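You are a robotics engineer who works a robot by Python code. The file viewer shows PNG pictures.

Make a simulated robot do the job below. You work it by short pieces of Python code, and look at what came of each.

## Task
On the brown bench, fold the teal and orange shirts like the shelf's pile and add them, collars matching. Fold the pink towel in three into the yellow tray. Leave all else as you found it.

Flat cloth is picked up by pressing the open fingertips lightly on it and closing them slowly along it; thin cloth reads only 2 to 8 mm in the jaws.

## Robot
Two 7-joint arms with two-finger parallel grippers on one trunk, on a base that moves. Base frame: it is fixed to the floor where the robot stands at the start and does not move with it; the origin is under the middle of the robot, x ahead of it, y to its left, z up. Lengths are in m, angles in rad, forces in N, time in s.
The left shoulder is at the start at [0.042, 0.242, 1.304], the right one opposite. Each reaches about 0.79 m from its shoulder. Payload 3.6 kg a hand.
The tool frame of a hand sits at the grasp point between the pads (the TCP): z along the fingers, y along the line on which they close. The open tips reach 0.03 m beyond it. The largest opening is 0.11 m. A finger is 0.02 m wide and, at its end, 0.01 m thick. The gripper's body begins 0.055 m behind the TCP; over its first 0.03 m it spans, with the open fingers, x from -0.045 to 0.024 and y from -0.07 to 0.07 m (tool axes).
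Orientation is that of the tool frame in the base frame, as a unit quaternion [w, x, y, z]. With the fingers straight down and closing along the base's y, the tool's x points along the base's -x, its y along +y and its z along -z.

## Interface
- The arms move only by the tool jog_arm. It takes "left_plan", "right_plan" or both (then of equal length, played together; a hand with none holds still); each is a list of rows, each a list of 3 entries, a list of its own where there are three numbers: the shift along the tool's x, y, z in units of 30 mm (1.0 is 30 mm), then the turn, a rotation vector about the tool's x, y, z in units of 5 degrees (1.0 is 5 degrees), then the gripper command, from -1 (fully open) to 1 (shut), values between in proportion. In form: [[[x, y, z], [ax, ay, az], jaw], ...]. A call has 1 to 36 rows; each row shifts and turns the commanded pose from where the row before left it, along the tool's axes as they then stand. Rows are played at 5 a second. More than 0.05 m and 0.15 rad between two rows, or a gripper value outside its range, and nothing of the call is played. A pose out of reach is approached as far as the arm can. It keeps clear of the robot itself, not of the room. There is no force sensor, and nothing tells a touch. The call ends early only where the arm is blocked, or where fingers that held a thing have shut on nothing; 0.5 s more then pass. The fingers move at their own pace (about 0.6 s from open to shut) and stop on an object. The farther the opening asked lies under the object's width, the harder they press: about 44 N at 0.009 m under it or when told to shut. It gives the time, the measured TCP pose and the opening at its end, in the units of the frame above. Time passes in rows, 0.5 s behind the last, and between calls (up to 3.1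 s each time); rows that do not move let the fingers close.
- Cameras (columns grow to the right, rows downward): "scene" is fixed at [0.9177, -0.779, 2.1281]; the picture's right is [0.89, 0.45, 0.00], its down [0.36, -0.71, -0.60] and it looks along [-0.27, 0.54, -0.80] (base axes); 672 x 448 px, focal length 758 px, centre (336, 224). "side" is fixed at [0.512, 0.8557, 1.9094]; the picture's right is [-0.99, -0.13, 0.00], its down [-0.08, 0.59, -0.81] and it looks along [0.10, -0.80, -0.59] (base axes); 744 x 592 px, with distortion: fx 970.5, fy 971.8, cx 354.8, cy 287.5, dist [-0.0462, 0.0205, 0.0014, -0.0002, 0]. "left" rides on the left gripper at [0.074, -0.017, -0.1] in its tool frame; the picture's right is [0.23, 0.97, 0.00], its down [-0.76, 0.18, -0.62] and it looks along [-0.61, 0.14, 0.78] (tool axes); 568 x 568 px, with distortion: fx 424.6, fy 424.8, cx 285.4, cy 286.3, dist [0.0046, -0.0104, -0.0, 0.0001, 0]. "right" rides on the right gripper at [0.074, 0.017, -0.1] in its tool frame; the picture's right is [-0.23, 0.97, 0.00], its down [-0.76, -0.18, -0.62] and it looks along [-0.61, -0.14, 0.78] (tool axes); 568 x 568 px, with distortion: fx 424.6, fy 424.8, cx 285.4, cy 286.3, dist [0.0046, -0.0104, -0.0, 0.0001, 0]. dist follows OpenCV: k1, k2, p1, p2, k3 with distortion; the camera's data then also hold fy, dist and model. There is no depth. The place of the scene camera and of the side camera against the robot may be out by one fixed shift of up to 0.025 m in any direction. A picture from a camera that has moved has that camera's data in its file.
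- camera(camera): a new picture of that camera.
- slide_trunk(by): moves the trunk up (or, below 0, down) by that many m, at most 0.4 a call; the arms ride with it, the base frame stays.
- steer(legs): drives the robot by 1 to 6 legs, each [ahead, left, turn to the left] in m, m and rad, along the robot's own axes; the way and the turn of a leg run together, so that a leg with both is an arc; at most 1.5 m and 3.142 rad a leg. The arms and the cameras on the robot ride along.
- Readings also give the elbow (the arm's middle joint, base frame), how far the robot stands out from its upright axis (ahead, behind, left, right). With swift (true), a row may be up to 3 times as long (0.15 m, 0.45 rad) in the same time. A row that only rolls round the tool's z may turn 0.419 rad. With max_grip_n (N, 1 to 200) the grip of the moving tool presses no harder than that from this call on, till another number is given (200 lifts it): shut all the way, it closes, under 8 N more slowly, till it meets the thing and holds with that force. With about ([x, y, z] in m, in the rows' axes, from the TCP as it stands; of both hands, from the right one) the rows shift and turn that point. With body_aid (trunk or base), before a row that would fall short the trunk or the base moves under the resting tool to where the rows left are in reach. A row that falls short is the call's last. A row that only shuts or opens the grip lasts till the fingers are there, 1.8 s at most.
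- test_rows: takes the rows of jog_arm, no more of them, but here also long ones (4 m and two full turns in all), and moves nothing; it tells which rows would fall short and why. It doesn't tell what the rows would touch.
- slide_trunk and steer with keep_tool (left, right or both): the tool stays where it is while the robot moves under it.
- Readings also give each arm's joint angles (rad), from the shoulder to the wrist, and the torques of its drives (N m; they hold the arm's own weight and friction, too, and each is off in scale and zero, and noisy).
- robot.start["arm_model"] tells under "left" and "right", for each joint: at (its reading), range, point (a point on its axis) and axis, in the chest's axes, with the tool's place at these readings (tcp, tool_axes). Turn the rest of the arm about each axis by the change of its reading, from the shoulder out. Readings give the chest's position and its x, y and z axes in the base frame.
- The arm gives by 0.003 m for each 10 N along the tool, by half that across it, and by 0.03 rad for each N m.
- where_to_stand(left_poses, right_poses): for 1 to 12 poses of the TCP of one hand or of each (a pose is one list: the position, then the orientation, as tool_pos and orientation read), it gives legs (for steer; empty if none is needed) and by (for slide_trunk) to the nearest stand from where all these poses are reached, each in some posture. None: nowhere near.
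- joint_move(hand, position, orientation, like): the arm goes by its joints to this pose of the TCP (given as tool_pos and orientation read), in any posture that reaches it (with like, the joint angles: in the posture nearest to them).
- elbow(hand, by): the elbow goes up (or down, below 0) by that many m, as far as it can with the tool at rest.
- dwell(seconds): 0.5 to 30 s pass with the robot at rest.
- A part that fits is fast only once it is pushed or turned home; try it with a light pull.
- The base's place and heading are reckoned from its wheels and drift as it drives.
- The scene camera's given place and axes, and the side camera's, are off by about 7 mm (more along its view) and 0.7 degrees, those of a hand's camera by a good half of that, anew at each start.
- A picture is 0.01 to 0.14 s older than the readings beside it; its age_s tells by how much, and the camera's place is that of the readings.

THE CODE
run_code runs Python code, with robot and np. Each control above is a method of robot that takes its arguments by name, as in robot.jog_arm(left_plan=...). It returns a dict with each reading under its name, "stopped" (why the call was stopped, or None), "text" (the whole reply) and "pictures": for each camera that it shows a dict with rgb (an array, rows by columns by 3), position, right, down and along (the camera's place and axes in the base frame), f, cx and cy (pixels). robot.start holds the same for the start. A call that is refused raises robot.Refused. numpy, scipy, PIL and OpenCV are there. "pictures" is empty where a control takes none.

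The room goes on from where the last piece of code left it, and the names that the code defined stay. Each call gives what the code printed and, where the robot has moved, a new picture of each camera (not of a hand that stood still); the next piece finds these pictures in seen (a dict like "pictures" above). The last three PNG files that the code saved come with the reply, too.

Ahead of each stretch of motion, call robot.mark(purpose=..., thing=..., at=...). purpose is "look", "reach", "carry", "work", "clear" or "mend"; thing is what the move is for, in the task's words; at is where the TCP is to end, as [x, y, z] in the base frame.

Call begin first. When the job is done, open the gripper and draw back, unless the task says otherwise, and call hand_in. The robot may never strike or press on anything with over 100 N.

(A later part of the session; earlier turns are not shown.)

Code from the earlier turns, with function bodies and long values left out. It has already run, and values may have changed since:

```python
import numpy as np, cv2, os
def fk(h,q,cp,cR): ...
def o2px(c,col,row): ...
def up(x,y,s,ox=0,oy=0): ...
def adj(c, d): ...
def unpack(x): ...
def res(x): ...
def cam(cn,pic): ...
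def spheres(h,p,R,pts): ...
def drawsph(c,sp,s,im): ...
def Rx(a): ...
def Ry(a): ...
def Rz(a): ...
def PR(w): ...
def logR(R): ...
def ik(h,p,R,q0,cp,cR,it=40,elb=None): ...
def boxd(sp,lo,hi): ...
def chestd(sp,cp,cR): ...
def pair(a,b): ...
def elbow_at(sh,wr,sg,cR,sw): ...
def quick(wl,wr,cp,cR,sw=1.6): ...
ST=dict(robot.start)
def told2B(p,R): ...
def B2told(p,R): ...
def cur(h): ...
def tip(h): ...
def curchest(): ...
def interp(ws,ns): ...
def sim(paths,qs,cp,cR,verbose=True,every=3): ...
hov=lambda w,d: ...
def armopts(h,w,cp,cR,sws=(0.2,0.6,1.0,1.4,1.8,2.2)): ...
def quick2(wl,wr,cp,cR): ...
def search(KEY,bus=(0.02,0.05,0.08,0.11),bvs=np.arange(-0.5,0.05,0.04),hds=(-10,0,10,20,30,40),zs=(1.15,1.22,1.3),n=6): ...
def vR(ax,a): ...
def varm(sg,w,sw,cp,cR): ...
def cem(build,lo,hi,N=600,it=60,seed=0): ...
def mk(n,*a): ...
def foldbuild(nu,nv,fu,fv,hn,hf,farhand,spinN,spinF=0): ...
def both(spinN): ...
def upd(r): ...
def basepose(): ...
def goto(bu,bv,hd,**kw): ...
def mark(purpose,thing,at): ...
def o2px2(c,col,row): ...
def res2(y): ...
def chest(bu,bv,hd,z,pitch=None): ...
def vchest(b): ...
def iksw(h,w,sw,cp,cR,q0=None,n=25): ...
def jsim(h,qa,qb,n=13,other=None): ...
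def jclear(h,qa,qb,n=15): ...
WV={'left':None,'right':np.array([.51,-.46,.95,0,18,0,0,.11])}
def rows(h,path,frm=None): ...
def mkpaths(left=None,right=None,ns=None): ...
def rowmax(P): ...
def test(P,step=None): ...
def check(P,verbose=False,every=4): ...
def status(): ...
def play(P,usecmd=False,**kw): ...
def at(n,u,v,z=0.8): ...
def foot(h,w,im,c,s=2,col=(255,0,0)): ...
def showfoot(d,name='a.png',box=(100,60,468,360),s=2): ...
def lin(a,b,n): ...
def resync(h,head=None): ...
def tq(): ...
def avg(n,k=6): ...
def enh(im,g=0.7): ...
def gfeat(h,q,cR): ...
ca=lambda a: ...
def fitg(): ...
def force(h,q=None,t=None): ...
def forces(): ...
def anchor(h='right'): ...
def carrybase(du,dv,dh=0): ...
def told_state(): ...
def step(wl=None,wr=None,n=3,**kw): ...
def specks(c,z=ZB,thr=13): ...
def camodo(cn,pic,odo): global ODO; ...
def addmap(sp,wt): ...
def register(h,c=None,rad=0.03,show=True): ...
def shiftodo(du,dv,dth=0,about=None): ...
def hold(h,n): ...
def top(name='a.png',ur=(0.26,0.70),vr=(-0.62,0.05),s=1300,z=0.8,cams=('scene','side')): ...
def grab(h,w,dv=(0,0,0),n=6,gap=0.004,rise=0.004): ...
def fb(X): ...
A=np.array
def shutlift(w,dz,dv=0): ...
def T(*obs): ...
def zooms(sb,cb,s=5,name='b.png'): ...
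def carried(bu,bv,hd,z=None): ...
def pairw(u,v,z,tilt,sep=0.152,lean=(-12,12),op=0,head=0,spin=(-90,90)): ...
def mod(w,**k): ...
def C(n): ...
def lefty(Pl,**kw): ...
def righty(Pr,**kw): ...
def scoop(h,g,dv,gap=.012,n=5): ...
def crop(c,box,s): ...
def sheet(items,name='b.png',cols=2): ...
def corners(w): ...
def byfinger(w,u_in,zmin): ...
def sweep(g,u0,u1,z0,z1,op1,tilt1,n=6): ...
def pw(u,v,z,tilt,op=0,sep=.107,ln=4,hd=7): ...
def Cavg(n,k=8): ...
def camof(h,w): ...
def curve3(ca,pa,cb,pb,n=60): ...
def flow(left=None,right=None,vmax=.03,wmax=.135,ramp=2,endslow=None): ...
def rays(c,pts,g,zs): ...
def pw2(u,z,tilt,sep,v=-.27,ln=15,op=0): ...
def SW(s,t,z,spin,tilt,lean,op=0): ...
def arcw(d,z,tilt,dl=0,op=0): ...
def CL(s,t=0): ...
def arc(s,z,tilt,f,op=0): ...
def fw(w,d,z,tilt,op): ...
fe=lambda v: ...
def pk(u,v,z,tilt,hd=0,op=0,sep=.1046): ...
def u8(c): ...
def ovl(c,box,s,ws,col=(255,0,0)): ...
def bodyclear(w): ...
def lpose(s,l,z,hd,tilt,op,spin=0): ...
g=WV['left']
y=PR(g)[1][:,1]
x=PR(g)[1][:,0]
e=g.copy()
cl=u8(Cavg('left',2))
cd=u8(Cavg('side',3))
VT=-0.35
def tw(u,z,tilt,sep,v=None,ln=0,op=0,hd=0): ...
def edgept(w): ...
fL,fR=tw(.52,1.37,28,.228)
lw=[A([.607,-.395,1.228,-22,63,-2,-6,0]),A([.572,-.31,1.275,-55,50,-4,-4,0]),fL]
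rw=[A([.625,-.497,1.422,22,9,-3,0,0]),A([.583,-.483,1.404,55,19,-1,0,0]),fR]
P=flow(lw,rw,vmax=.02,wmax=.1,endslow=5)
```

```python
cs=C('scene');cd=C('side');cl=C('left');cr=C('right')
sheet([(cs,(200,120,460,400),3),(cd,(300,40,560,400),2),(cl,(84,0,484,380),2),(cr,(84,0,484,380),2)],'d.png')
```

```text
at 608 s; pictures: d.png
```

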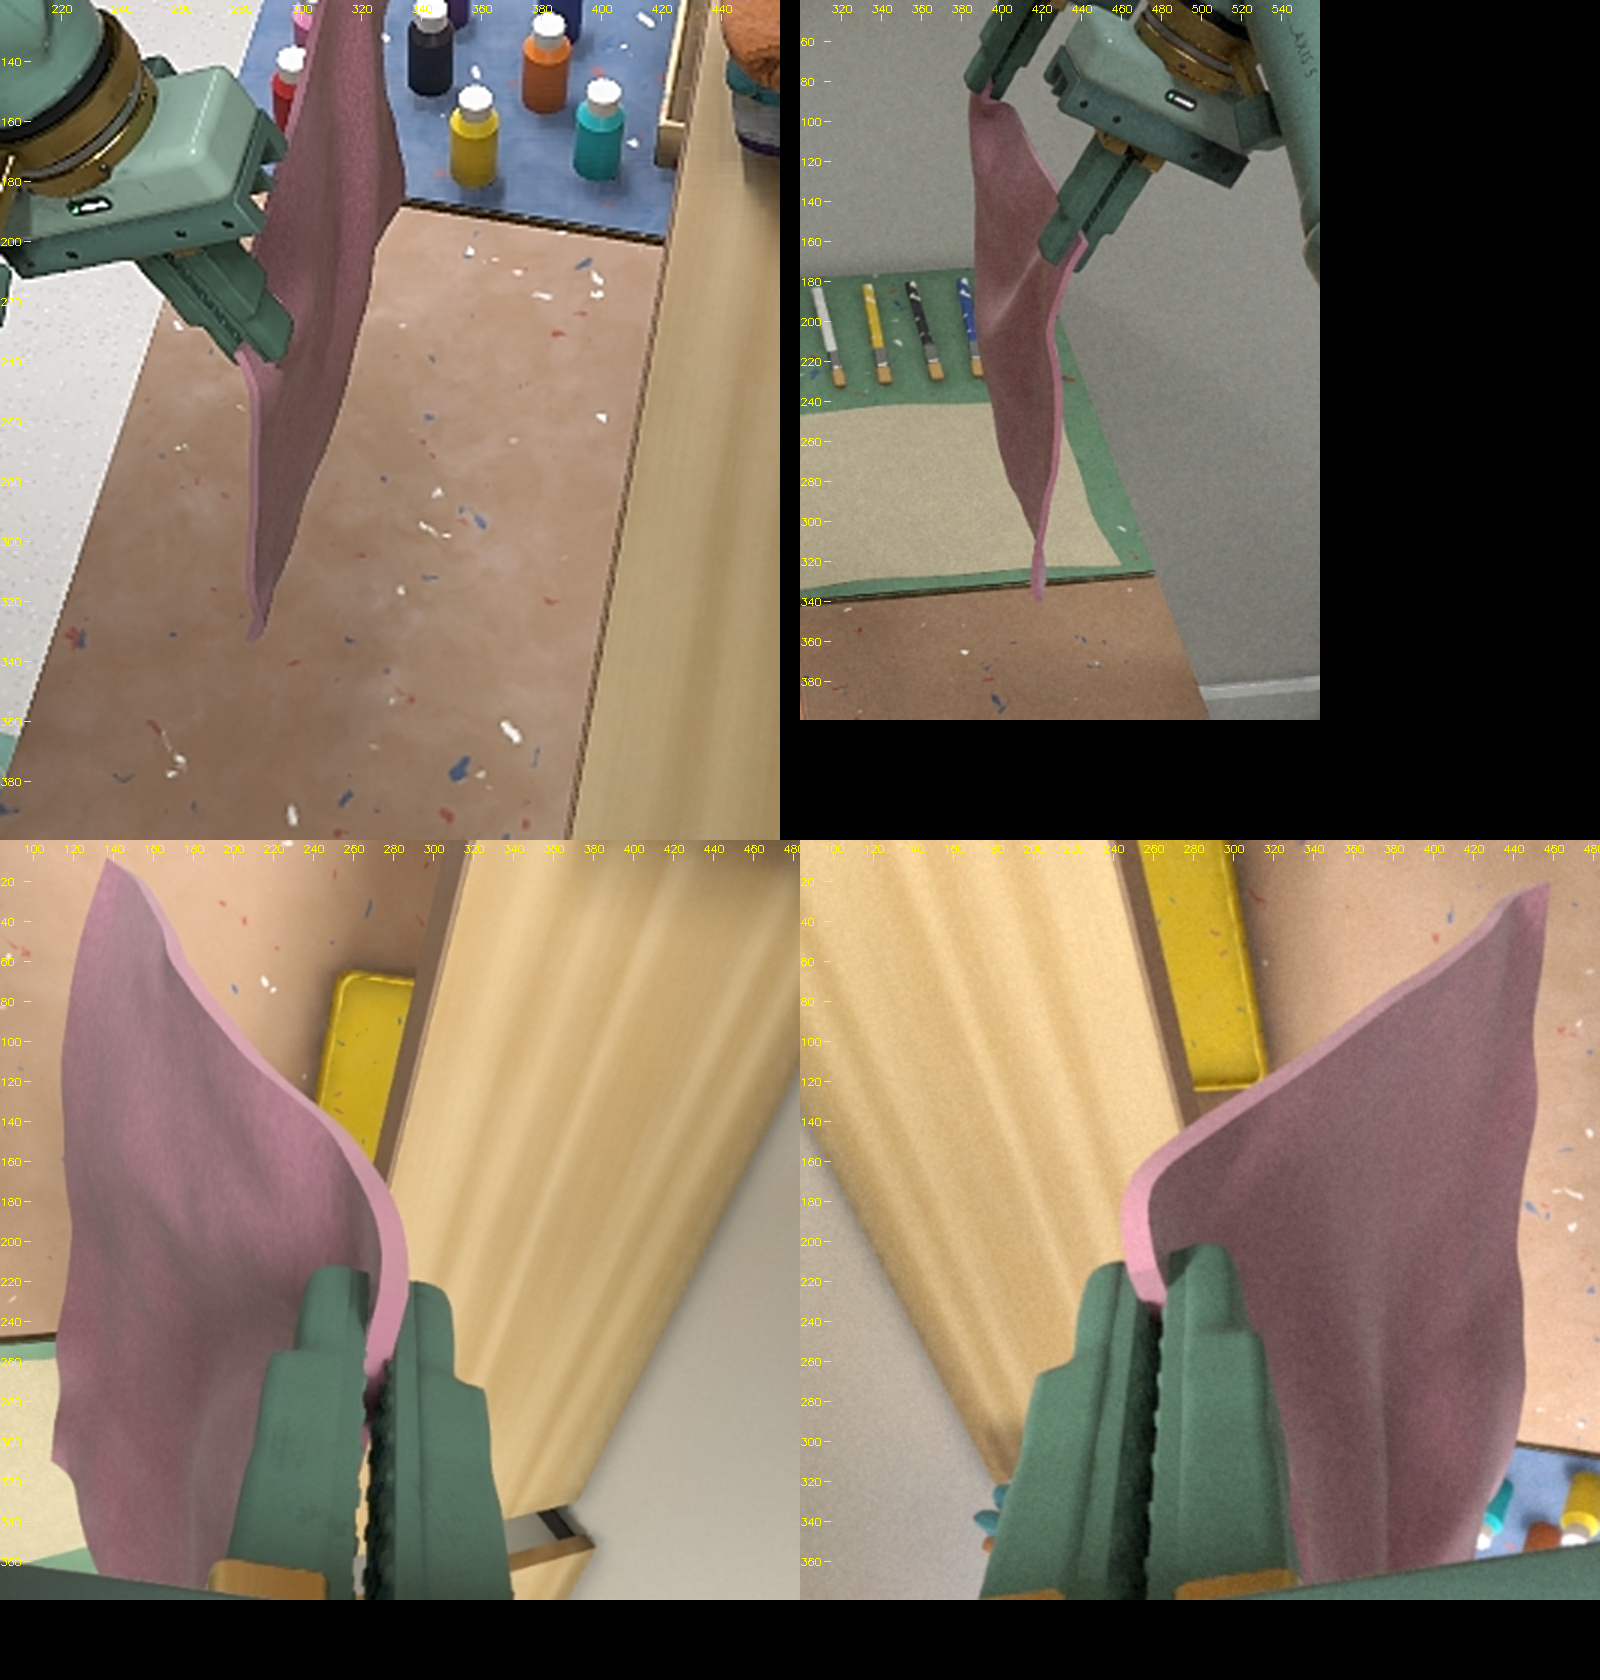

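```python
cs=u8(Cavg('scene',4));cd=u8(Cavg('side',4));cl=u8(Cavg('left',2));cr=u8(Cavg('right',2))
print('BL',T((cl,137,12),(cd,418,339)),T((cl,137,12),(cs,334,186)))
print('BR',T((cr,457,21),(cs,284,333)),T((cl,109,309),(cr,457,21)))
print('TL');rays(cl,[(272,265)],WV['left'],[-.03,-.025,-.02,-.015]);print(T((cl,272,265),(cd,441,157)))
print('TR');rays(cr,[(258,230)],WV['right'],[-.02,-.015,-.01,-.005]);print(T((cr,258,230),(cs,279,236)))
print(register('left'),register('right'))
sheet([(cs,(260,60,360,260),4),(cd,(370,70,470,200),6)],'d.png')
```

```text
BL (array([ 0.524, -0.208,  1.146]), [0.001, 0.001]) (array([ 0.524, -0.205,  1.154]), [0.0031, 0.0031])
BR (array([ 0.504, -0.469,  1.121]), [0.0013, 0.0013]) (array([ 0.499, -0.474,  1.142]), [0.0003, 0.0003])
TL
(272, 265) [[9.5, -0.9, -30.0], [6.0, -0.3, -25.0], [2.5, 0.3, -20.0], [-1.1, 0.9, -15.0]]
(array([ 0.508, -0.23 ,  1.389]), [0.0025, 0.0025])
TR
(258, 230) [[11.8, 1.8, -20.0], [8.9, 0.8, -15.0], [6.1, -0.2, -10.0], [3.2, -1.2, -5.0]]
(array([ 0.514, -0.473,  1.379]), [0.0021, 0.0021])
left n 17 / 26 true-told at tip (u,v,rot,z) [ 3.8  1.6  7.4 -0.9] sd [0.5 0.7 2.2 1.5] rms 0.51
right n 24 / 28 true-told at tip (u,v,rot,z) [ 6.8 -6.9  3.7 -7.6] sd [0.6 0.7 1.9 1.3] rms 0.34
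[ 0.00382082  0.00164441  0.00743837 -0.00085035] [ 0.00679948 -0.00694027  0.00371543 -0.00757073]
at 608 s; pictures: d.png
```

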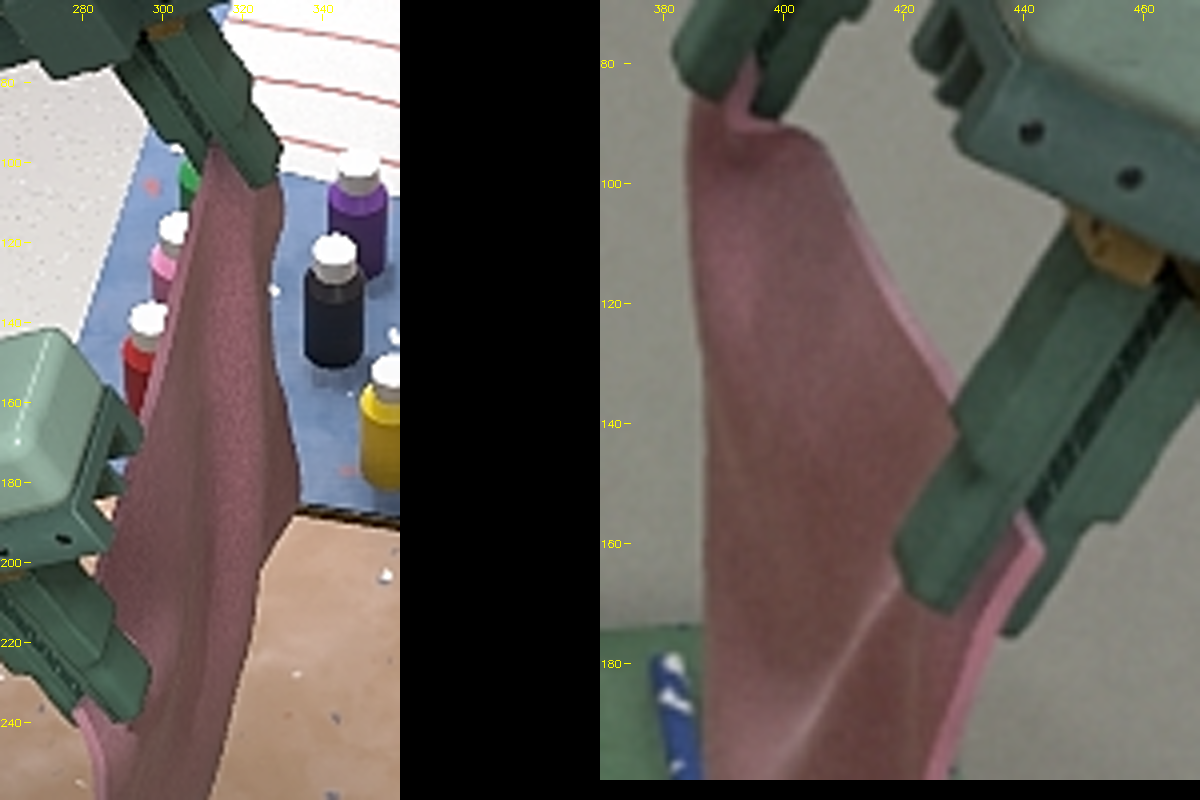

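```python
def tw2(u,z,tilt,lead=(0,0),sep=.224,v=None,ln=0,op=0):
    a,b=tw(u,z,tilt,sep,v,ln,op);a[0]-=lead[0]/2;a[2]-=lead[1]/2;b[0]+=lead[0]/2;b[2]+=lead[1]/2;return a,b
layT=[(0.475,1.062,24,(0,.008)),(0.438,1.050,20,(0,.012)),(0.47,1.025,17,(.002,.012)),(0.525,0.975,15,(.004,.009)),(0.585,0.915,16,(.006,.006)),(0.635,0.868,18,(.008,.003))]
cp,cR=curchest();qs={h:ST[h+'_joint angles'] for h in('left','right')}
sv={h:WV[h].copy() for h in WV}
for dzt in (-.30,):
    for h in WV: WV[h]=mod(sv[h],dz=dzt)
    P=flow([tw2(*a)[0] for a in layT],[tw2(*a)[1] for a in layT],vmax=.018)
    print(len(P['left']));sim(P,qs,cp+A([0,0,dzt]),cR,True,3)
WV.update(sv)
```

```text
22
0  l q[ 1.4  0.6 -1.   2.2  2.1 -2.5  0.8] e0.000 el[0.37 0.02 1.14] d0.34 r q[ 1.9  0.5 -1.6  2.1  2.  -1.9  0.6] e0.000 el[ 0.37 -0.75  1.26] d0.35
3  l q[ 1.4  0.6 -1.1  2.3  2.3 -2.5  0.9] e0.000 el[0.37 0.03 1.15] d0.30 r q[ 1.9  0.5 -1.6  2.2  2.1 -1.9  0.7] e0.000 el[ 0.37 -0.75  1.28] d0.33
6  l q[ 1.4  0.6 -1.1  2.3  2.3 -2.5  0.9] e0.000 el[0.37 0.03 1.14] d0.31 r q[ 1.9  0.5 -1.6  2.2  2.1 -1.8  0.6] e0.000 el[ 0.37 -0.75  1.26] d0.33
9  l q[ 1.2  0.6 -1.1  2.1  2.1 -2.5  0.7] e0.000 el[0.36 0.02 1.1 ] d0.35 r q[ 1.7  0.5 -1.6  2.   2.  -1.8  0.5] e0.000 el[ 0.38 -0.75  1.23] d0.37
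12  l q[ 1.1  0.5 -0.9  1.9  2.  -2.5  0.5] e0.000 el[ 0.36 -0.    1.05] d0.39 r q[ 1.6  0.5 -1.6  1.9  1.9 -1.8  0.4] e0.000 el[ 0.39 -0.74  1.2 ] d0.41
15  l q[ 0.9  0.4 -0.8  1.8  1.7 -2.4  0.3] e0.000 el[ 0.35 -0.03  1.02] d0.42 r q[ 1.5  0.5 -1.6  1.7  1.8 -1.7  0.2] e0.000 el[ 0.4  -0.72  1.17] d0.44
18  l q[ 0.8  0.3 -0.8  1.6  1.4 -2.3 -0. ] e0.000 el[ 0.34 -0.05  1.  ] d0.46 r q[ 1.4  0.4 -1.6  1.5  1.6 -1.6  0.1] e0.000 el[ 0.4  -0.71  1.14] d0.48
21  l q[ 0.8  0.3 -0.8  1.5  1.3 -2.1 -0.2] e0.000 el[ 0.35 -0.07  0.99] d0.48 r q[ 1.4  0.3 -1.6  1.4  1.6 -1.5 -0. ] e0.000 el[ 0.4  -0.69  1.12] d0.50
close: {}
at 608 s; pictures: none, as the robot has not moved
```

```python
mark('carry','pink towel',[.52,VT,1.07])
r=upd(robot.slide_trunk(by=-0.295));print(r['stopped'])
for h in WV: resync(h)
status();print(WV)
print(register('left'),register('right'))
```

```text
None
left tip [ 0.5194 -0.2364  1.0755] err mm [-0.  0. -0.] deg [0. 0. 0.] grip 0.0032 elbow [0.4  0.05 1.26] q [2.01, 0.72, -1.55, 2.32, 2.02, -1.94, 0.65]
right tip [ 0.5204 -0.4634  1.0752] err mm [0. 0. 0.] deg [0. 0. 0.] grip 0.0029 elbow [ 0.4  -0.75  1.32] q [2.22, 0.53, -1.77, 2.23, 1.99, -1.7, 0.65]
t 612.2 chest [ 0.134 -0.373  1.187]
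{'left': array([  0.51942614,  -0.23636483,   1.07547793, -89.95862664,  27.86272236,  -0.07269134,  -0.        ,   0.        ]), 'right': array([ 0.52036573, -0.46339602,  1.07516126, 90.06620142, 27.79464206,  0.02685108,  0.        ,  0.        ])}
left n 13 / 28 true-told at tip (u,v,rot,z) [0.2 0.7 9.3 0.2] sd [0.6 0.7 2.1 0.8] rms 0.48
right n 8 / 13 true-told at tip (u,v,rot,z) [ 4.6 -4.1  1.8 -3.4] sd [0.5 0.6 2.4 0.9] rms 0.36
[0.00017818 0.00071014 0.0093006  0.00021959] [ 0.00463401 -0.00406381  0.00175201 -0.0033509 ]
at 613 s; pictures: scene, right, left, side
```

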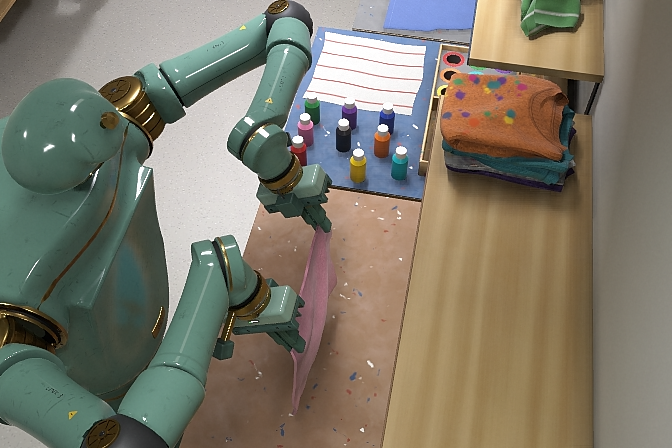

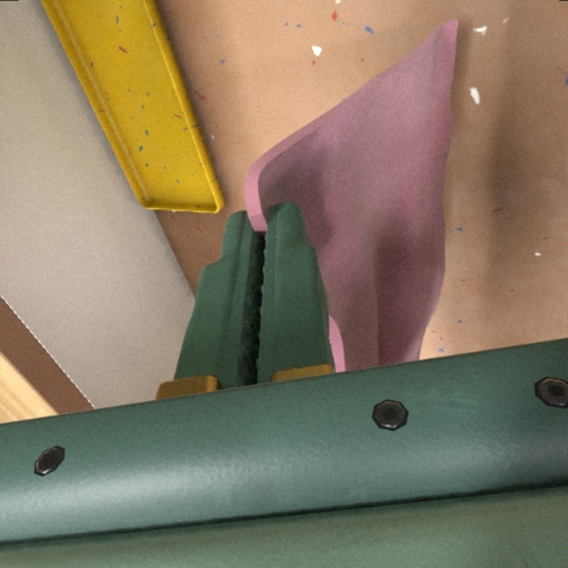

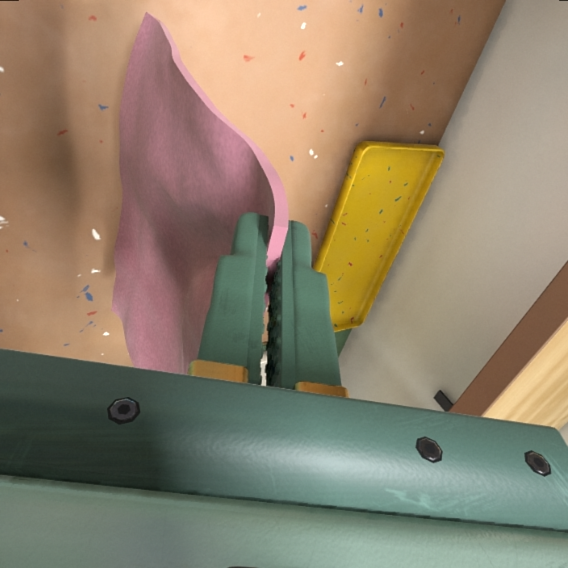

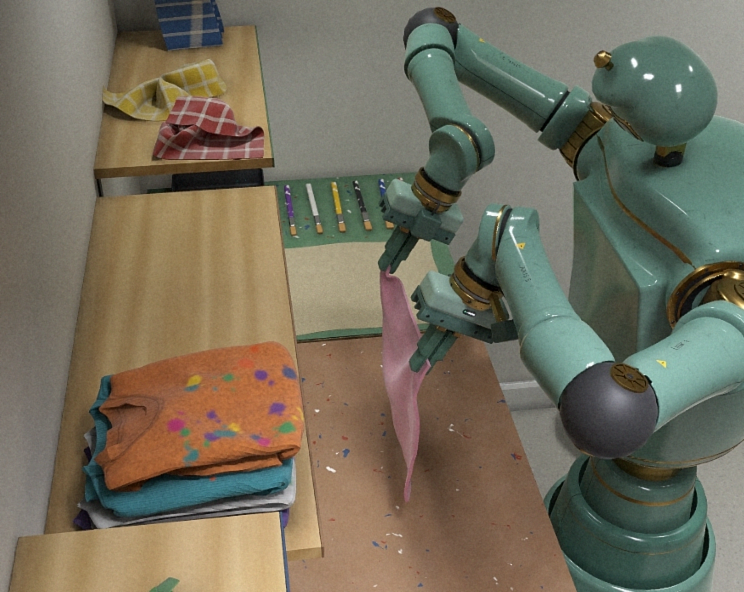

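```python
cp,cR=curchest();qs={h:ST[h+'_joint angles'] for h in('left','right')};print(cR.round(2))
def trial(seq,dcp=(0,0,0),every=6,**kw):
    P=flow([a[0] for a in seq],[a[1] for a in seq],vmax=.02,**kw);sim(P,qs,cp+A(dcp),cR,True,every);return P
for u0 in (0.46,0.50):
    d=u0-0.455;print('u0',u0)
    seq=[tw2(0.438+d,1.05,22),tw2(.47+d,1.025,20),tw2(.585+d,.915,20),tw2(.635+d,.868,22),tw2(.60+d,.885,32),tw2(.555+d,.825,48),tw2(.465+d,.83,18),tw2(.465+d,.80,15),tw2(.53+d,.88,15),tw2(.61+d,.83,15)]
    trial(seq)
print('tray')
seq=[tw2(.60,.92,45,sep=.17,v=-.40),tw2(.75,.93,62,sep=.17,v=-.465),tw2(.87,.91,65,sep=.17,v=-.465),tw2(.84,.83,48,sep=.17,v=-.465)]
trial(seq,every=4)
```

```text
[[ 0.99  0.    0.15]
 [-0.    1.   -0.  ]
 [-0.15 -0.    0.99]]
u0 0.46
0  l q[ 2.   0.7 -1.5  2.3  2.  -1.9  0.7] e0.000 el[0.4  0.05 1.26] d0.29 r q[ 2.2  0.5 -1.8  2.3  2.  -1.7  0.7] e0.000 el[ 0.4  -0.75  1.32] d0.31
6  l q[ 2.   0.7 -1.6  2.4  2.1 -1.9  0.7] e0.000 el[0.4  0.05 1.24] d0.27 r q[ 2.2  0.5 -1.8  2.3  2.  -1.6  0.7] e0.000 el[ 0.41 -0.74  1.3 ] d0.29
12  l q[ 1.7  0.7 -1.6  2.1  1.7 -1.8  0.5] e0.000 el[0.41 0.04 1.17] d0.34 r q[ 1.9  0.5 -1.9  2.   1.7 -1.6  0.5] e0.000 el[ 0.44 -0.74  1.23] d0.36
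18  l q[ 1.5  0.6 -1.6  1.7  1.4 -1.6  0.1] e0.000 el[0.42 0.02 1.11] d0.43 r q[ 1.7  0.4 -1.9  1.7  1.5 -1.4  0.2] e0.000 el[ 0.45 -0.72  1.16] d0.45
24  l q[ 1.2  0.7 -1.8  2.1  0.6 -1.7  0.7] e0.000 el[0.38 0.04 1.05] d0.34 r q[ 1.5  0.4 -2.1  2.1  0.8 -1.7  1. ] e0.000 el[ 0.44 -0.72  1.1 ] d0.36
30  l q[ 1.3  0.7 -1.7  2.2  1.3 -1.8  0.6] e0.000 el[0.38 0.05 1.07] d0.32 r q[ 1.5  0.5 -2.   2.1  1.4 -1.6  0.7] e0.000 el[ 0.44 -0.73  1.12] d0.34
36  l q[ 1.4  0.7 -1.6  2.1  1.6 -1.8  0.4] e0.000 el[0.4  0.04 1.11] d0.35 r q[ 1.7  0.5 -1.8  2.   1.6 -1.6  0.5] e0.000 el[ 0.44 -0.74  1.17] d0.37
42  l q[ 1.3  0.6 -1.5  1.7  1.5 -1.6  0.1] e0.000 el[0.41 0.01 1.08] d0.44 r q[ 1.6  0.4 -1.8  1.6  1.5 -1.4  0.2] e0.000 el[ 0.45 -0.71  1.13] d0.46
close: {('right', 'chest'): (0.042, 4), ('left', 'bench'): (0.044, 25), ('right', 'bench'): (0.044, 25)}
u0 0.5
0  l q[ 2.   0.7 -1.6  2.3  2.  -1.9  0.7] e0.000 el[0.4  0.05 1.26] d0.29 r q[ 2.2  0.5 -1.8  2.2  2.  -1.7  0.7] e0.000 el[ 0.4  -0.75  1.32] d0.31
6  l q[ 1.8  0.7 -1.6  2.2  1.9 -1.9  0.5] e0.000 el[0.41 0.05 1.21] d0.33 r q[ 2.   0.5 -1.8  2.1  1.9 -1.6  0.5] e0.000 el[ 0.43 -0.74  1.27] d0.35
12  l q[ 1.6  0.6 -1.6  1.8  1.6 -1.7  0.2] e0.000 el[0.42 0.02 1.14] d0.41 r q[ 1.8  0.4 -1.8  1.8  1.7 -1.5  0.3] e0.000 el[ 0.45 -0.72  1.19] d0.43
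18  l q[ 1.4  0.6 -1.6  1.8  1.2 -1.6  0.2] e0.000 el[0.42 0.02 1.11] d0.41 r q[ 1.7  0.4 -1.9  1.8  1.3 -1.4  0.4] e0.000 el[ 0.45 -0.72  1.16] d0.42
24  l q[ 1.2  0.7 -1.7  2.1  0.8 -1.7  0.6] e0.000 el[0.38 0.04 1.05] d0.35 r q[ 1.5  0.5 -2.   2.   0.9 -1.7  0.8] e0.000 el[ 0.43 -0.73  1.1 ] d0.37
30  l q[ 1.3  0.7 -1.6  2.1  1.4 -1.7  0.4] e0.000 el[0.39 0.04 1.08] d0.36 r q[ 1.6  0.5 -1.9  2.   1.4 -1.5  0.5] e0.000 el[ 0.44 -0.73  1.13] d0.38
36  l q[ 1.4  0.6 -1.5  1.8  1.6 -1.7  0.2] e0.000 el[0.42 0.02 1.1 ] d0.43 r q[ 1.6  0.4 -1.8  1.7  1.6 -1.5  0.2] e0.000 el[ 0.45 -0.72  1.16] d0.44
40  l q[ 1.4  0.5 -1.5  1.5  1.5 -1.6 -0. ] e0.000 el[ 0.42 -0.01  1.08] d0.48 r q[ 1.5  0.4 -1.8  1.4  1.6 -1.4  0. ] e0.000 el[ 0.45 -0.7   1.13] d0.49
close: {('left', 'shelf'): (0.035, 16), ('right', 'shelf'): (0.035, 16), ('left', 'bench'): (0.044, 23), ('right', 'bench'): (0.044, 23)}
tray
0  l q[ 2.   0.7 -1.6  2.3  2.  -1.9  0.7] e0.000 el[0.4  0.05 1.25] d0.29 r q[ 2.2  0.5 -1.8  2.2  2.  -1.7  0.7] e0.000 el[ 0.41 -0.75  1.31] d0.31
4  l q[ 1.8  0.6 -1.7  2.3  1.7 -1.9  0.8] e0.000 el[0.42 0.03 1.21] d0.29 r q[ 2.   0.5 -1.9  2.3  1.6 -1.7  0.8] e0.000 el[ 0.43 -0.74  1.27] d0.30
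8  l q[ 1.6  0.5 -1.7  2.2  1.3 -1.9  0.8] e0.000 el[ 0.44 -0.    1.15] d0.32 r q[ 1.9  0.5 -2.   2.2  1.3 -1.7  0.8] e0.000 el[ 0.44 -0.75  1.21] d0.32
12  l q[ 1.5  0.4 -1.8  1.9  1.  -1.8  0.8] e0.000 el[ 0.45 -0.05  1.13] d0.39 r q[ 1.8  0.6 -2.   2.1  0.9 -1.6  0.8] e0.000 el[ 0.43 -0.76  1.18] d0.35
16  l q[ 1.5  0.2 -1.8  1.6  0.8 -1.6  0.7] e0.000 el[ 0.46 -0.09  1.12] d0.45 r q[ 1.7  0.6 -2.1  1.9  0.7 -1.3  0.7] e0.000 el[ 0.42 -0.78  1.18] d0.39
20  l q[ 1.5  0.1 -1.8  1.3  0.7 -1.3  0.5] e0.000 el[ 0.46 -0.13  1.12] d0.52 r q[ 1.7  0.6 -2.1  1.6  0.5 -1.1  0.6] e0.000 el[ 0.43 -0.76  1.17] d0.46
24  l q[ 1.5 -0.1 -1.9  0.7  0.6 -0.9  0.3] e0.000 el[ 0.45 -0.2   1.11] d0.58 r q[ 1.7  0.4 -2.1  1.2  0.5 -0.8  0.5] e0.000 el[ 0.45 -0.7   1.15] d0.53
28  l q[ 1.4 -0.4 -2.5  0.1  1.6 -0.6 -0.3] e0.020 el[ 0.41 -0.26  1.07] d0.60 r q[ 1.6  0.2 -2.2  0.9  0.8 -0.6  0.2] e0.000 el[ 0.46 -0.66  1.14] d0.56
30  l q[ 1.4 -0.4 -2.5  0.1  1.7 -0.6 -0.4] e0.024 el[ 0.41 -0.26  1.07] d0.60 r q[ 1.6  0.2 -2.3  0.9  1.  -0.5  0.1] e0.000 el[ 0.46 -0.66  1.13] d0.57
close: {'pair': (0.045, 13), ('left', 'shelf'): (0.041, 24), ('right', 'shelf'): (0.036, 24), ('left', 'err'): (0.024, 30), ('left', 'tray'): (0.047, 29), ('right', 'tray'): (0.047, 29), ('left', 'bench'): (0.046, 30), ('right', 'bench'): (0.046, 30)}
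at 613 s; pictures: none, as the robot has not moved
```

```python
layT=[(0.485,1.064,25,(0,.007)),(0.452,1.050,22,(0,.012)),(0.482,1.025,19,(.002,.012)),(0.537,0.975,17,(.004,.009)),(0.597,0.915,18,(.006,.006)),(0.645,0.868,21,(.008,.003))]
P=flow([tw2(*a)[0] for a in layT],[tw2(*a)[1] for a in layT],vmax=.016)
print(len(P['left']));check(P,False)
mark('work','pink towel',[.645,VT,.868])
r=play(P,usecmd=False)
top('d.png',ur=(0.38,0.72),vr=(-0.55,-0.15),s=2000,z=0.801)
```

```text
24
close: {}
left tip [ 0.6414 -0.2381  0.8662] err mm [ 0.5 -0.3 -0.3] deg [0.3 0.1 0.2] grip 0.0032 elbow [0.42 0.01 1.12] q [1.48, 0.57, -1.6, 1.72, 1.45, -1.56, 0.13]
right tip [ 0.6498 -0.4619  0.8691] err mm [ 0.7  0.1 -0.4] deg [-0.  -0.2 -0.3] grip 0.0029 elbow [ 0.45 -0.71  1.16] q [1.66, 0.4, -1.85, 1.62, 1.52, -1.39, 0.19]
t 618.4 chest [ 0.134 -0.373  1.187]
at 618 s; pictures: scene, right, left, side, d.png
```

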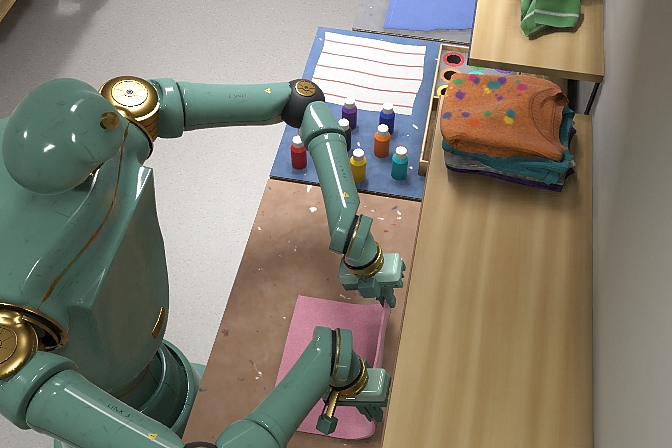

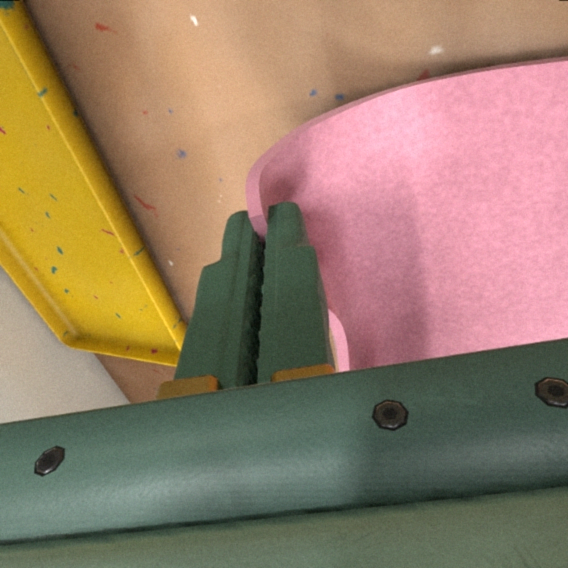

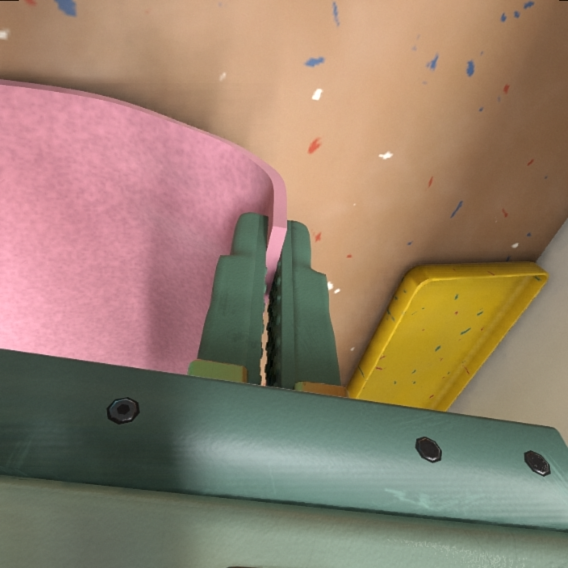

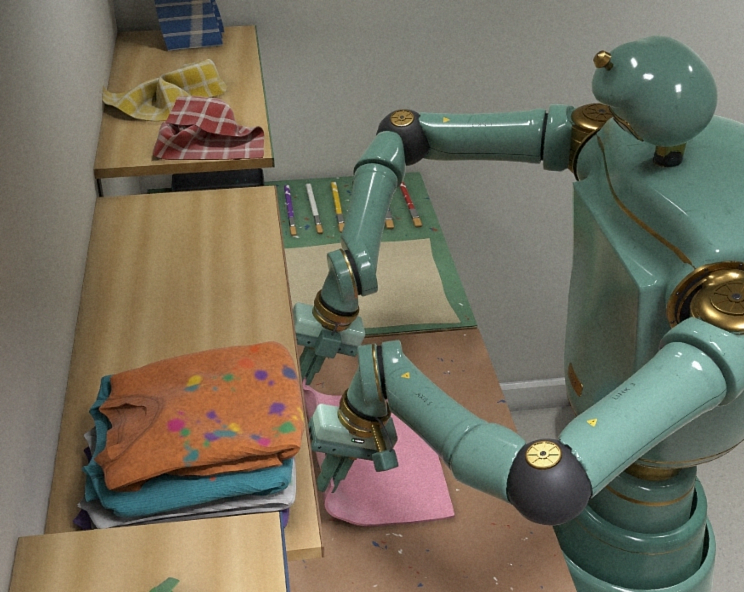

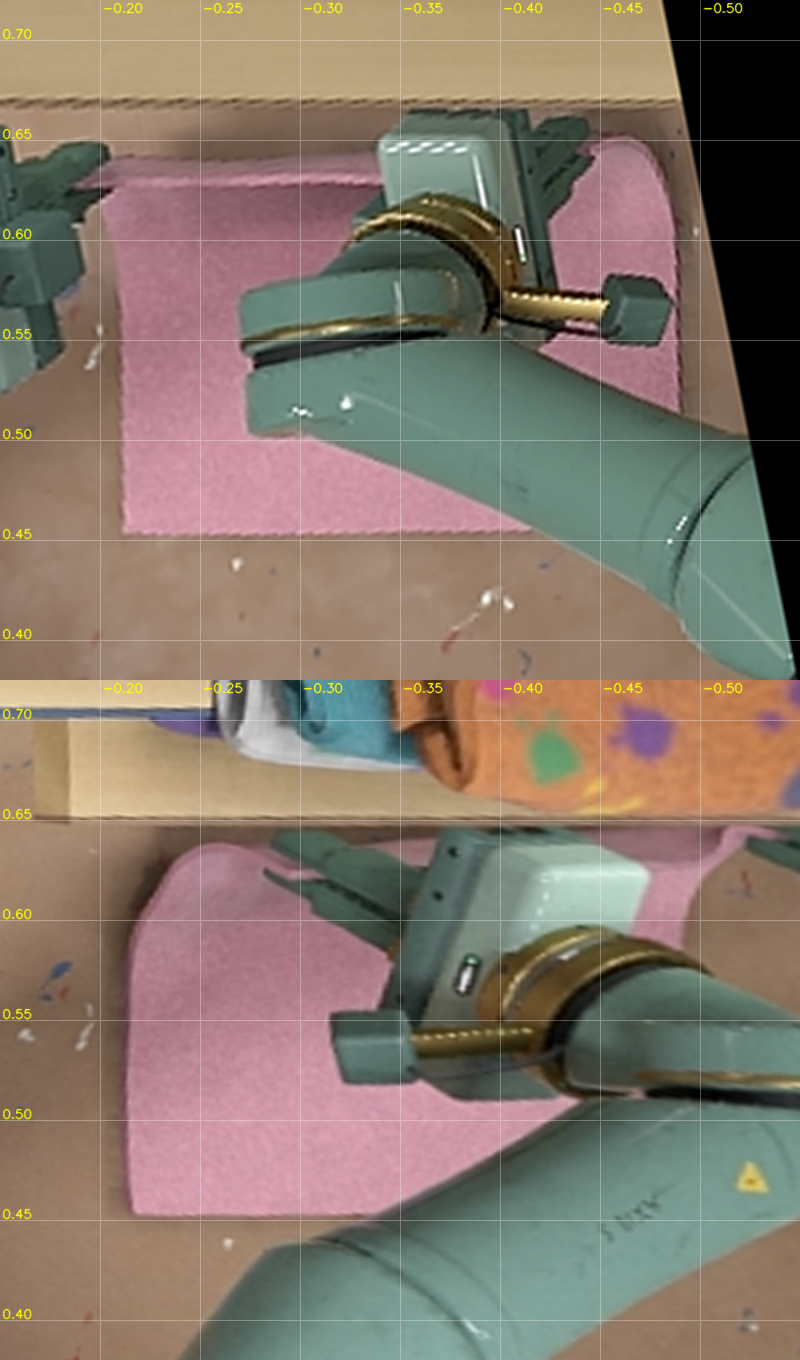

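```python
cs=u8(Cavg('scene',4));cd=u8(Cavg('side',4));cl=u8(Cavg('left',2));cr=u8(Cavg('right',2))
sheet([(cs,(290,280,400,448),4),(cd,(300,440,470,540),4),(cl,(0,50,340,320),2),(cr,(228,30,568,300),2)],'d.png')
print(register('left'),register('right'))
```

```text
left n 1 / 15 true-told at tip (u,v,rot,z) [0.3 1.5 0.  0. ] sd [ 4.8  3.4 15.   4. ] rms 0.0
right n 2 / 3 true-told at tip (u,v,rot,z) [ 2.  -3.4  1.6 -2.5] sd [1.1 0.9 8.8 1.8] rms 0.13
[0.00032138 0.00149936 0.         0.        ] [ 0.00198213 -0.00338108  0.00155462 -0.00246951]
at 618 s; pictures: d.png
```

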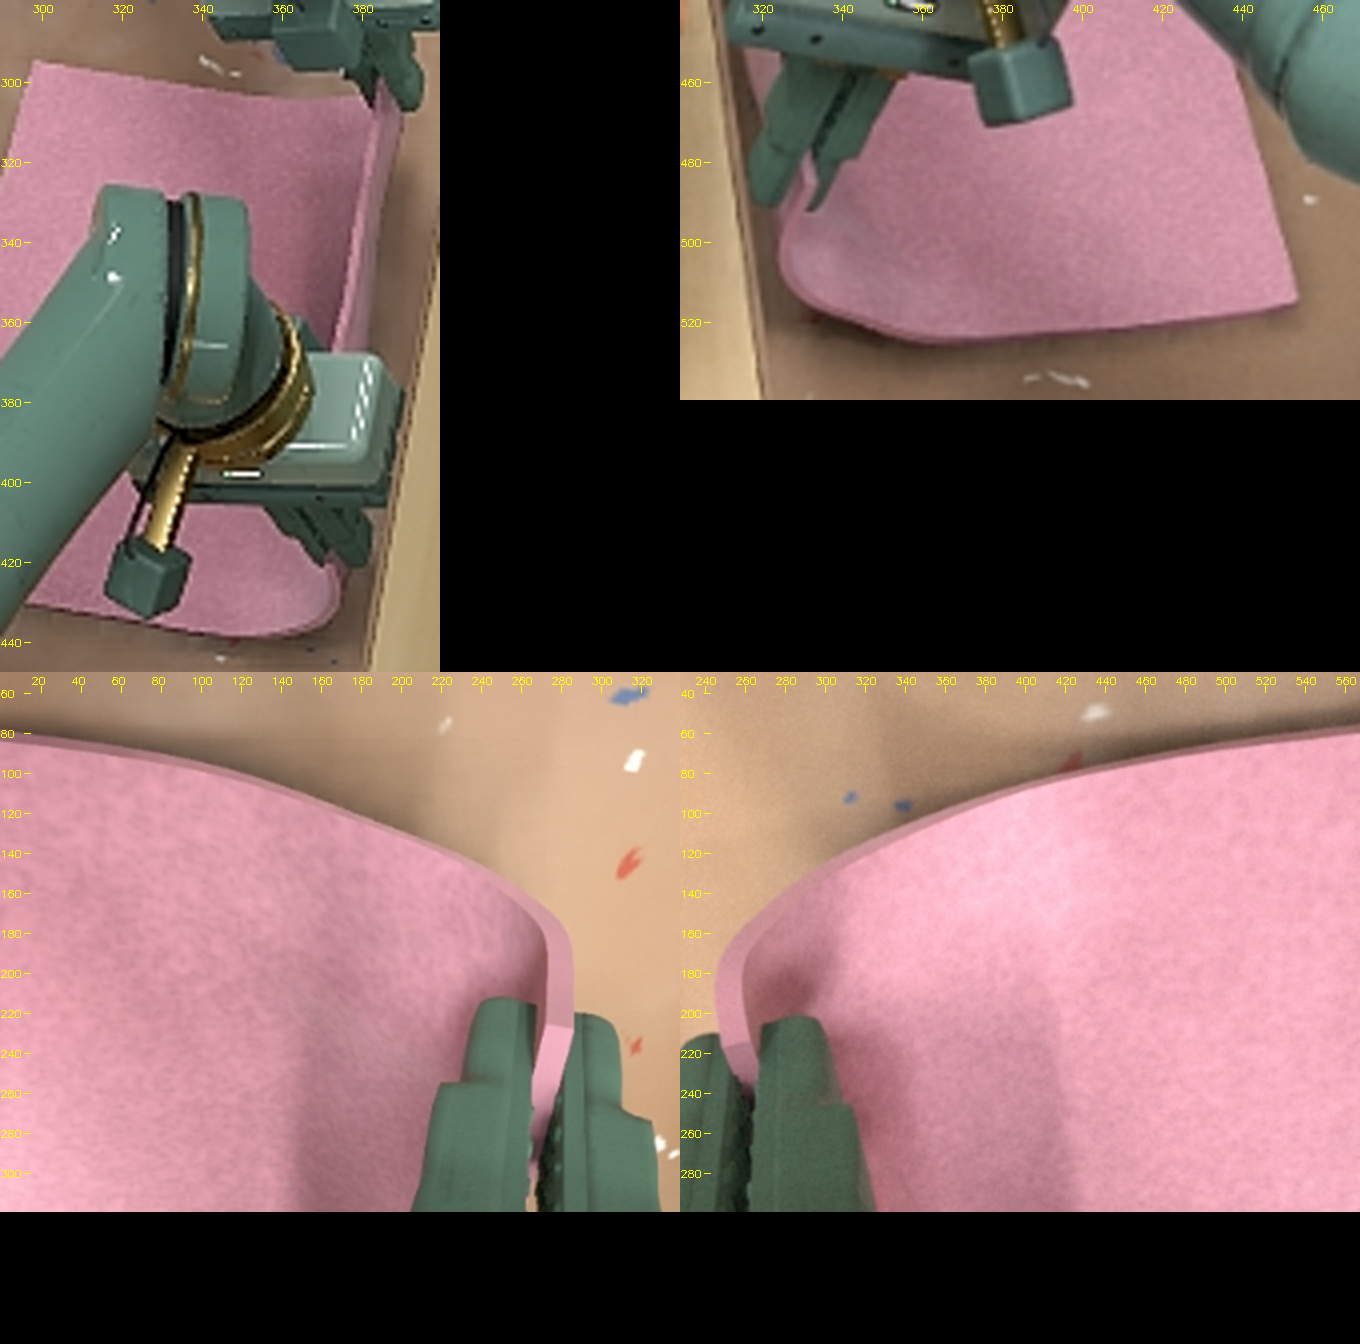

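```python
EL=curve3(cl,[(279,227),(279,200),(276,175),(255,155),(220,136),(180,120),(130,102),(70,89),(5,82)],cd,[(332,481),(328,492),(325,503),(328,513),(338,518),(350,523),(365,525),(390,523),(420,520),(454,515)])
ER=curve3(cr,[(255,216),(252,190),(258,167),(290,133),(340,105),(400,84),(470,70),(560,58)],cs,[(375,421),(374,428),(372,434),(364,437),(350,439),(335,436),(315,432),(297,430)])
NL=T((cs,297.5,294.5),(cd,454,515))[0];print(NL)
ln=lambda E:np.linalg.norm(np.diff(E,axis=0),axis=1).sum()
print(ln(np.vstack([EL,NL])),ln(ER)+ER[-1,0]-.455)
print(((EL[0]-WV['left'][:3])@PR(WV['left'])[1]).round(4),((ER[0]-WV['right'][:3])@PR(WV['right'])[1]).round(4))
```

```text
(279, 227) [330. 486.] [ 0.634 -0.22   0.885] [0.0001, 0.0001]
(279, 200) [328. 493.] [ 0.637 -0.218  0.873] [0.0001, 0.0001]
(276, 175) [325. 501.] [ 0.641 -0.216  0.858] [0.0001, 0.0001]
(255, 155) [327. 509.] [ 0.639 -0.217  0.84 ] [0.0001, 0.0001]
(220, 136) [334. 516.] [ 0.629 -0.217  0.825] [0.0002, 0.0002]
(180, 120) [343. 520.] [ 0.616 -0.216  0.815] [0.0001, 0.0001]
(130, 102) [356. 524.] [ 0.598 -0.214  0.807] [0.0, 0.0]
(70, 89) [370. 525.] [ 0.578 -0.213  0.803] [0.0005, 0.0005]
(5, 82) [385. 523.] [ 0.556 -0.213  0.802] [0.0001, 0.0001]
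(255, 216) [375. 421.] [ 0.652 -0.471  0.87 ] [0.0021, 0.0021]
(252, 190) [375. 423.] [ 0.652 -0.476  0.866] [0.0001, 0.0001]
(258, 167) [374. 428.] [ 0.652 -0.48   0.857] [0.0002, 0.0002]
(290, 133) [372. 434.] [ 0.65  -0.481  0.83 ] [0.0001, 0.0001]
(340, 105) [363. 437.] [ 0.635 -0.482  0.81 ] [0.0001, 0.0001]
(400, 84) [352. 439.] [ 0.615 -0.481  0.791] [0.0001, 0.0001]
(470, 70) [337. 436.] [ 0.588 -0.484  0.795] [0.0001, 0.0001]
(560, 58) [322. 433.] [ 0.559 -0.483  0.792] [0.0, 0.0]
[ 0.454 -0.214  0.804]
0.2455082258397568 0.2565494262879556
[ 0.0178 -0.0001 -0.0201] [ 0.0087 -0.0025  0.0006]
at 618 s; pictures: none, as the robot has not moved
```

```python
def tw3(u,z,tilt,sep=.2335,op=0,v=-.349,ln=0): return tw2(u,z,tilt,(-.002,.002),sep,v,ln,op)
f1=[(0.622,0.871,30,.229),(0.595,0.861,39,.232),(0.571,0.838,49,.2335),(0.560,0.817,54,.2335)]
P=flow([tw3(*a)[0] for a in f1],[tw3(*a)[1] for a in f1],vmax=.013,wmax=.09)
print(len(P['left']));check(P,True,4)
mark('work','pink towel',[.56,-.349,.817])
r=play(P,usecmd=True)
top('d.png',ur=(0.40,0.68),vr=(-0.55,-0.15),s=2000,z=0.801)
```

```text
13
0  l q[ 1.5  0.6 -1.6  1.7  1.4 -1.6  0.1] e0.000 el[0.42 0.02 1.12] d0.43 r q[ 1.7  0.4 -1.9  1.6  1.5 -1.4  0.2] e0.000 el[ 0.45 -0.71  1.16] d0.45
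4  l q[ 1.4  0.7 -1.7  2.   1.1 -1.6  0.4] e0.000 el[0.4  0.04 1.1 ] d0.37 r q[ 1.7  0.5 -1.9  1.9  1.2 -1.5  0.6] e0.000 el[ 0.44 -0.73  1.15] d0.39
8  l q[ 1.3  0.7 -1.8  2.1  0.7 -1.7  0.6] e0.000 el[0.38 0.05 1.06] d0.34 r q[ 1.5  0.5 -2.   2.1  0.8 -1.7  0.9] e0.000 el[ 0.44 -0.73  1.11] d0.35
12  l q[ 1.1  0.7 -1.8  2.1  0.4 -1.7  0.8] e0.000 el[0.37 0.04 1.04] d0.35 r q[ 1.4  0.4 -2.1  2.1  0.7 -1.9  1.1] e0.000 el[ 0.43 -0.72  1.08] d0.36
close: {('left', 'bench'): (0.02, 12), ('right', 'bench'): (0.022, 12)}
left tip [ 0.5609 -0.2315  0.8157] err mm [-0.1  0.7 -0.3] deg [ 0.2 -0.  -0. ] grip 0.0032 elbow [0.37 0.04 1.03] q [1.12, 0.68, -1.82, 2.11, 0.41, -1.74, 0.74]
right tip [ 0.5601 -0.4653  0.8172] err mm [ 1.1  0.4 -0.8] deg [-0.2 -0.1  0.1] grip 0.0029 elbow [ 0.43 -0.72  1.08] q [1.38, 0.43, -2.1, 2.05, 0.64, -1.86, 1.06]
t 621.4 chest [ 0.134 -0.373  1.188]
at 621 s; pictures: scene, right, left, side, d.png
```

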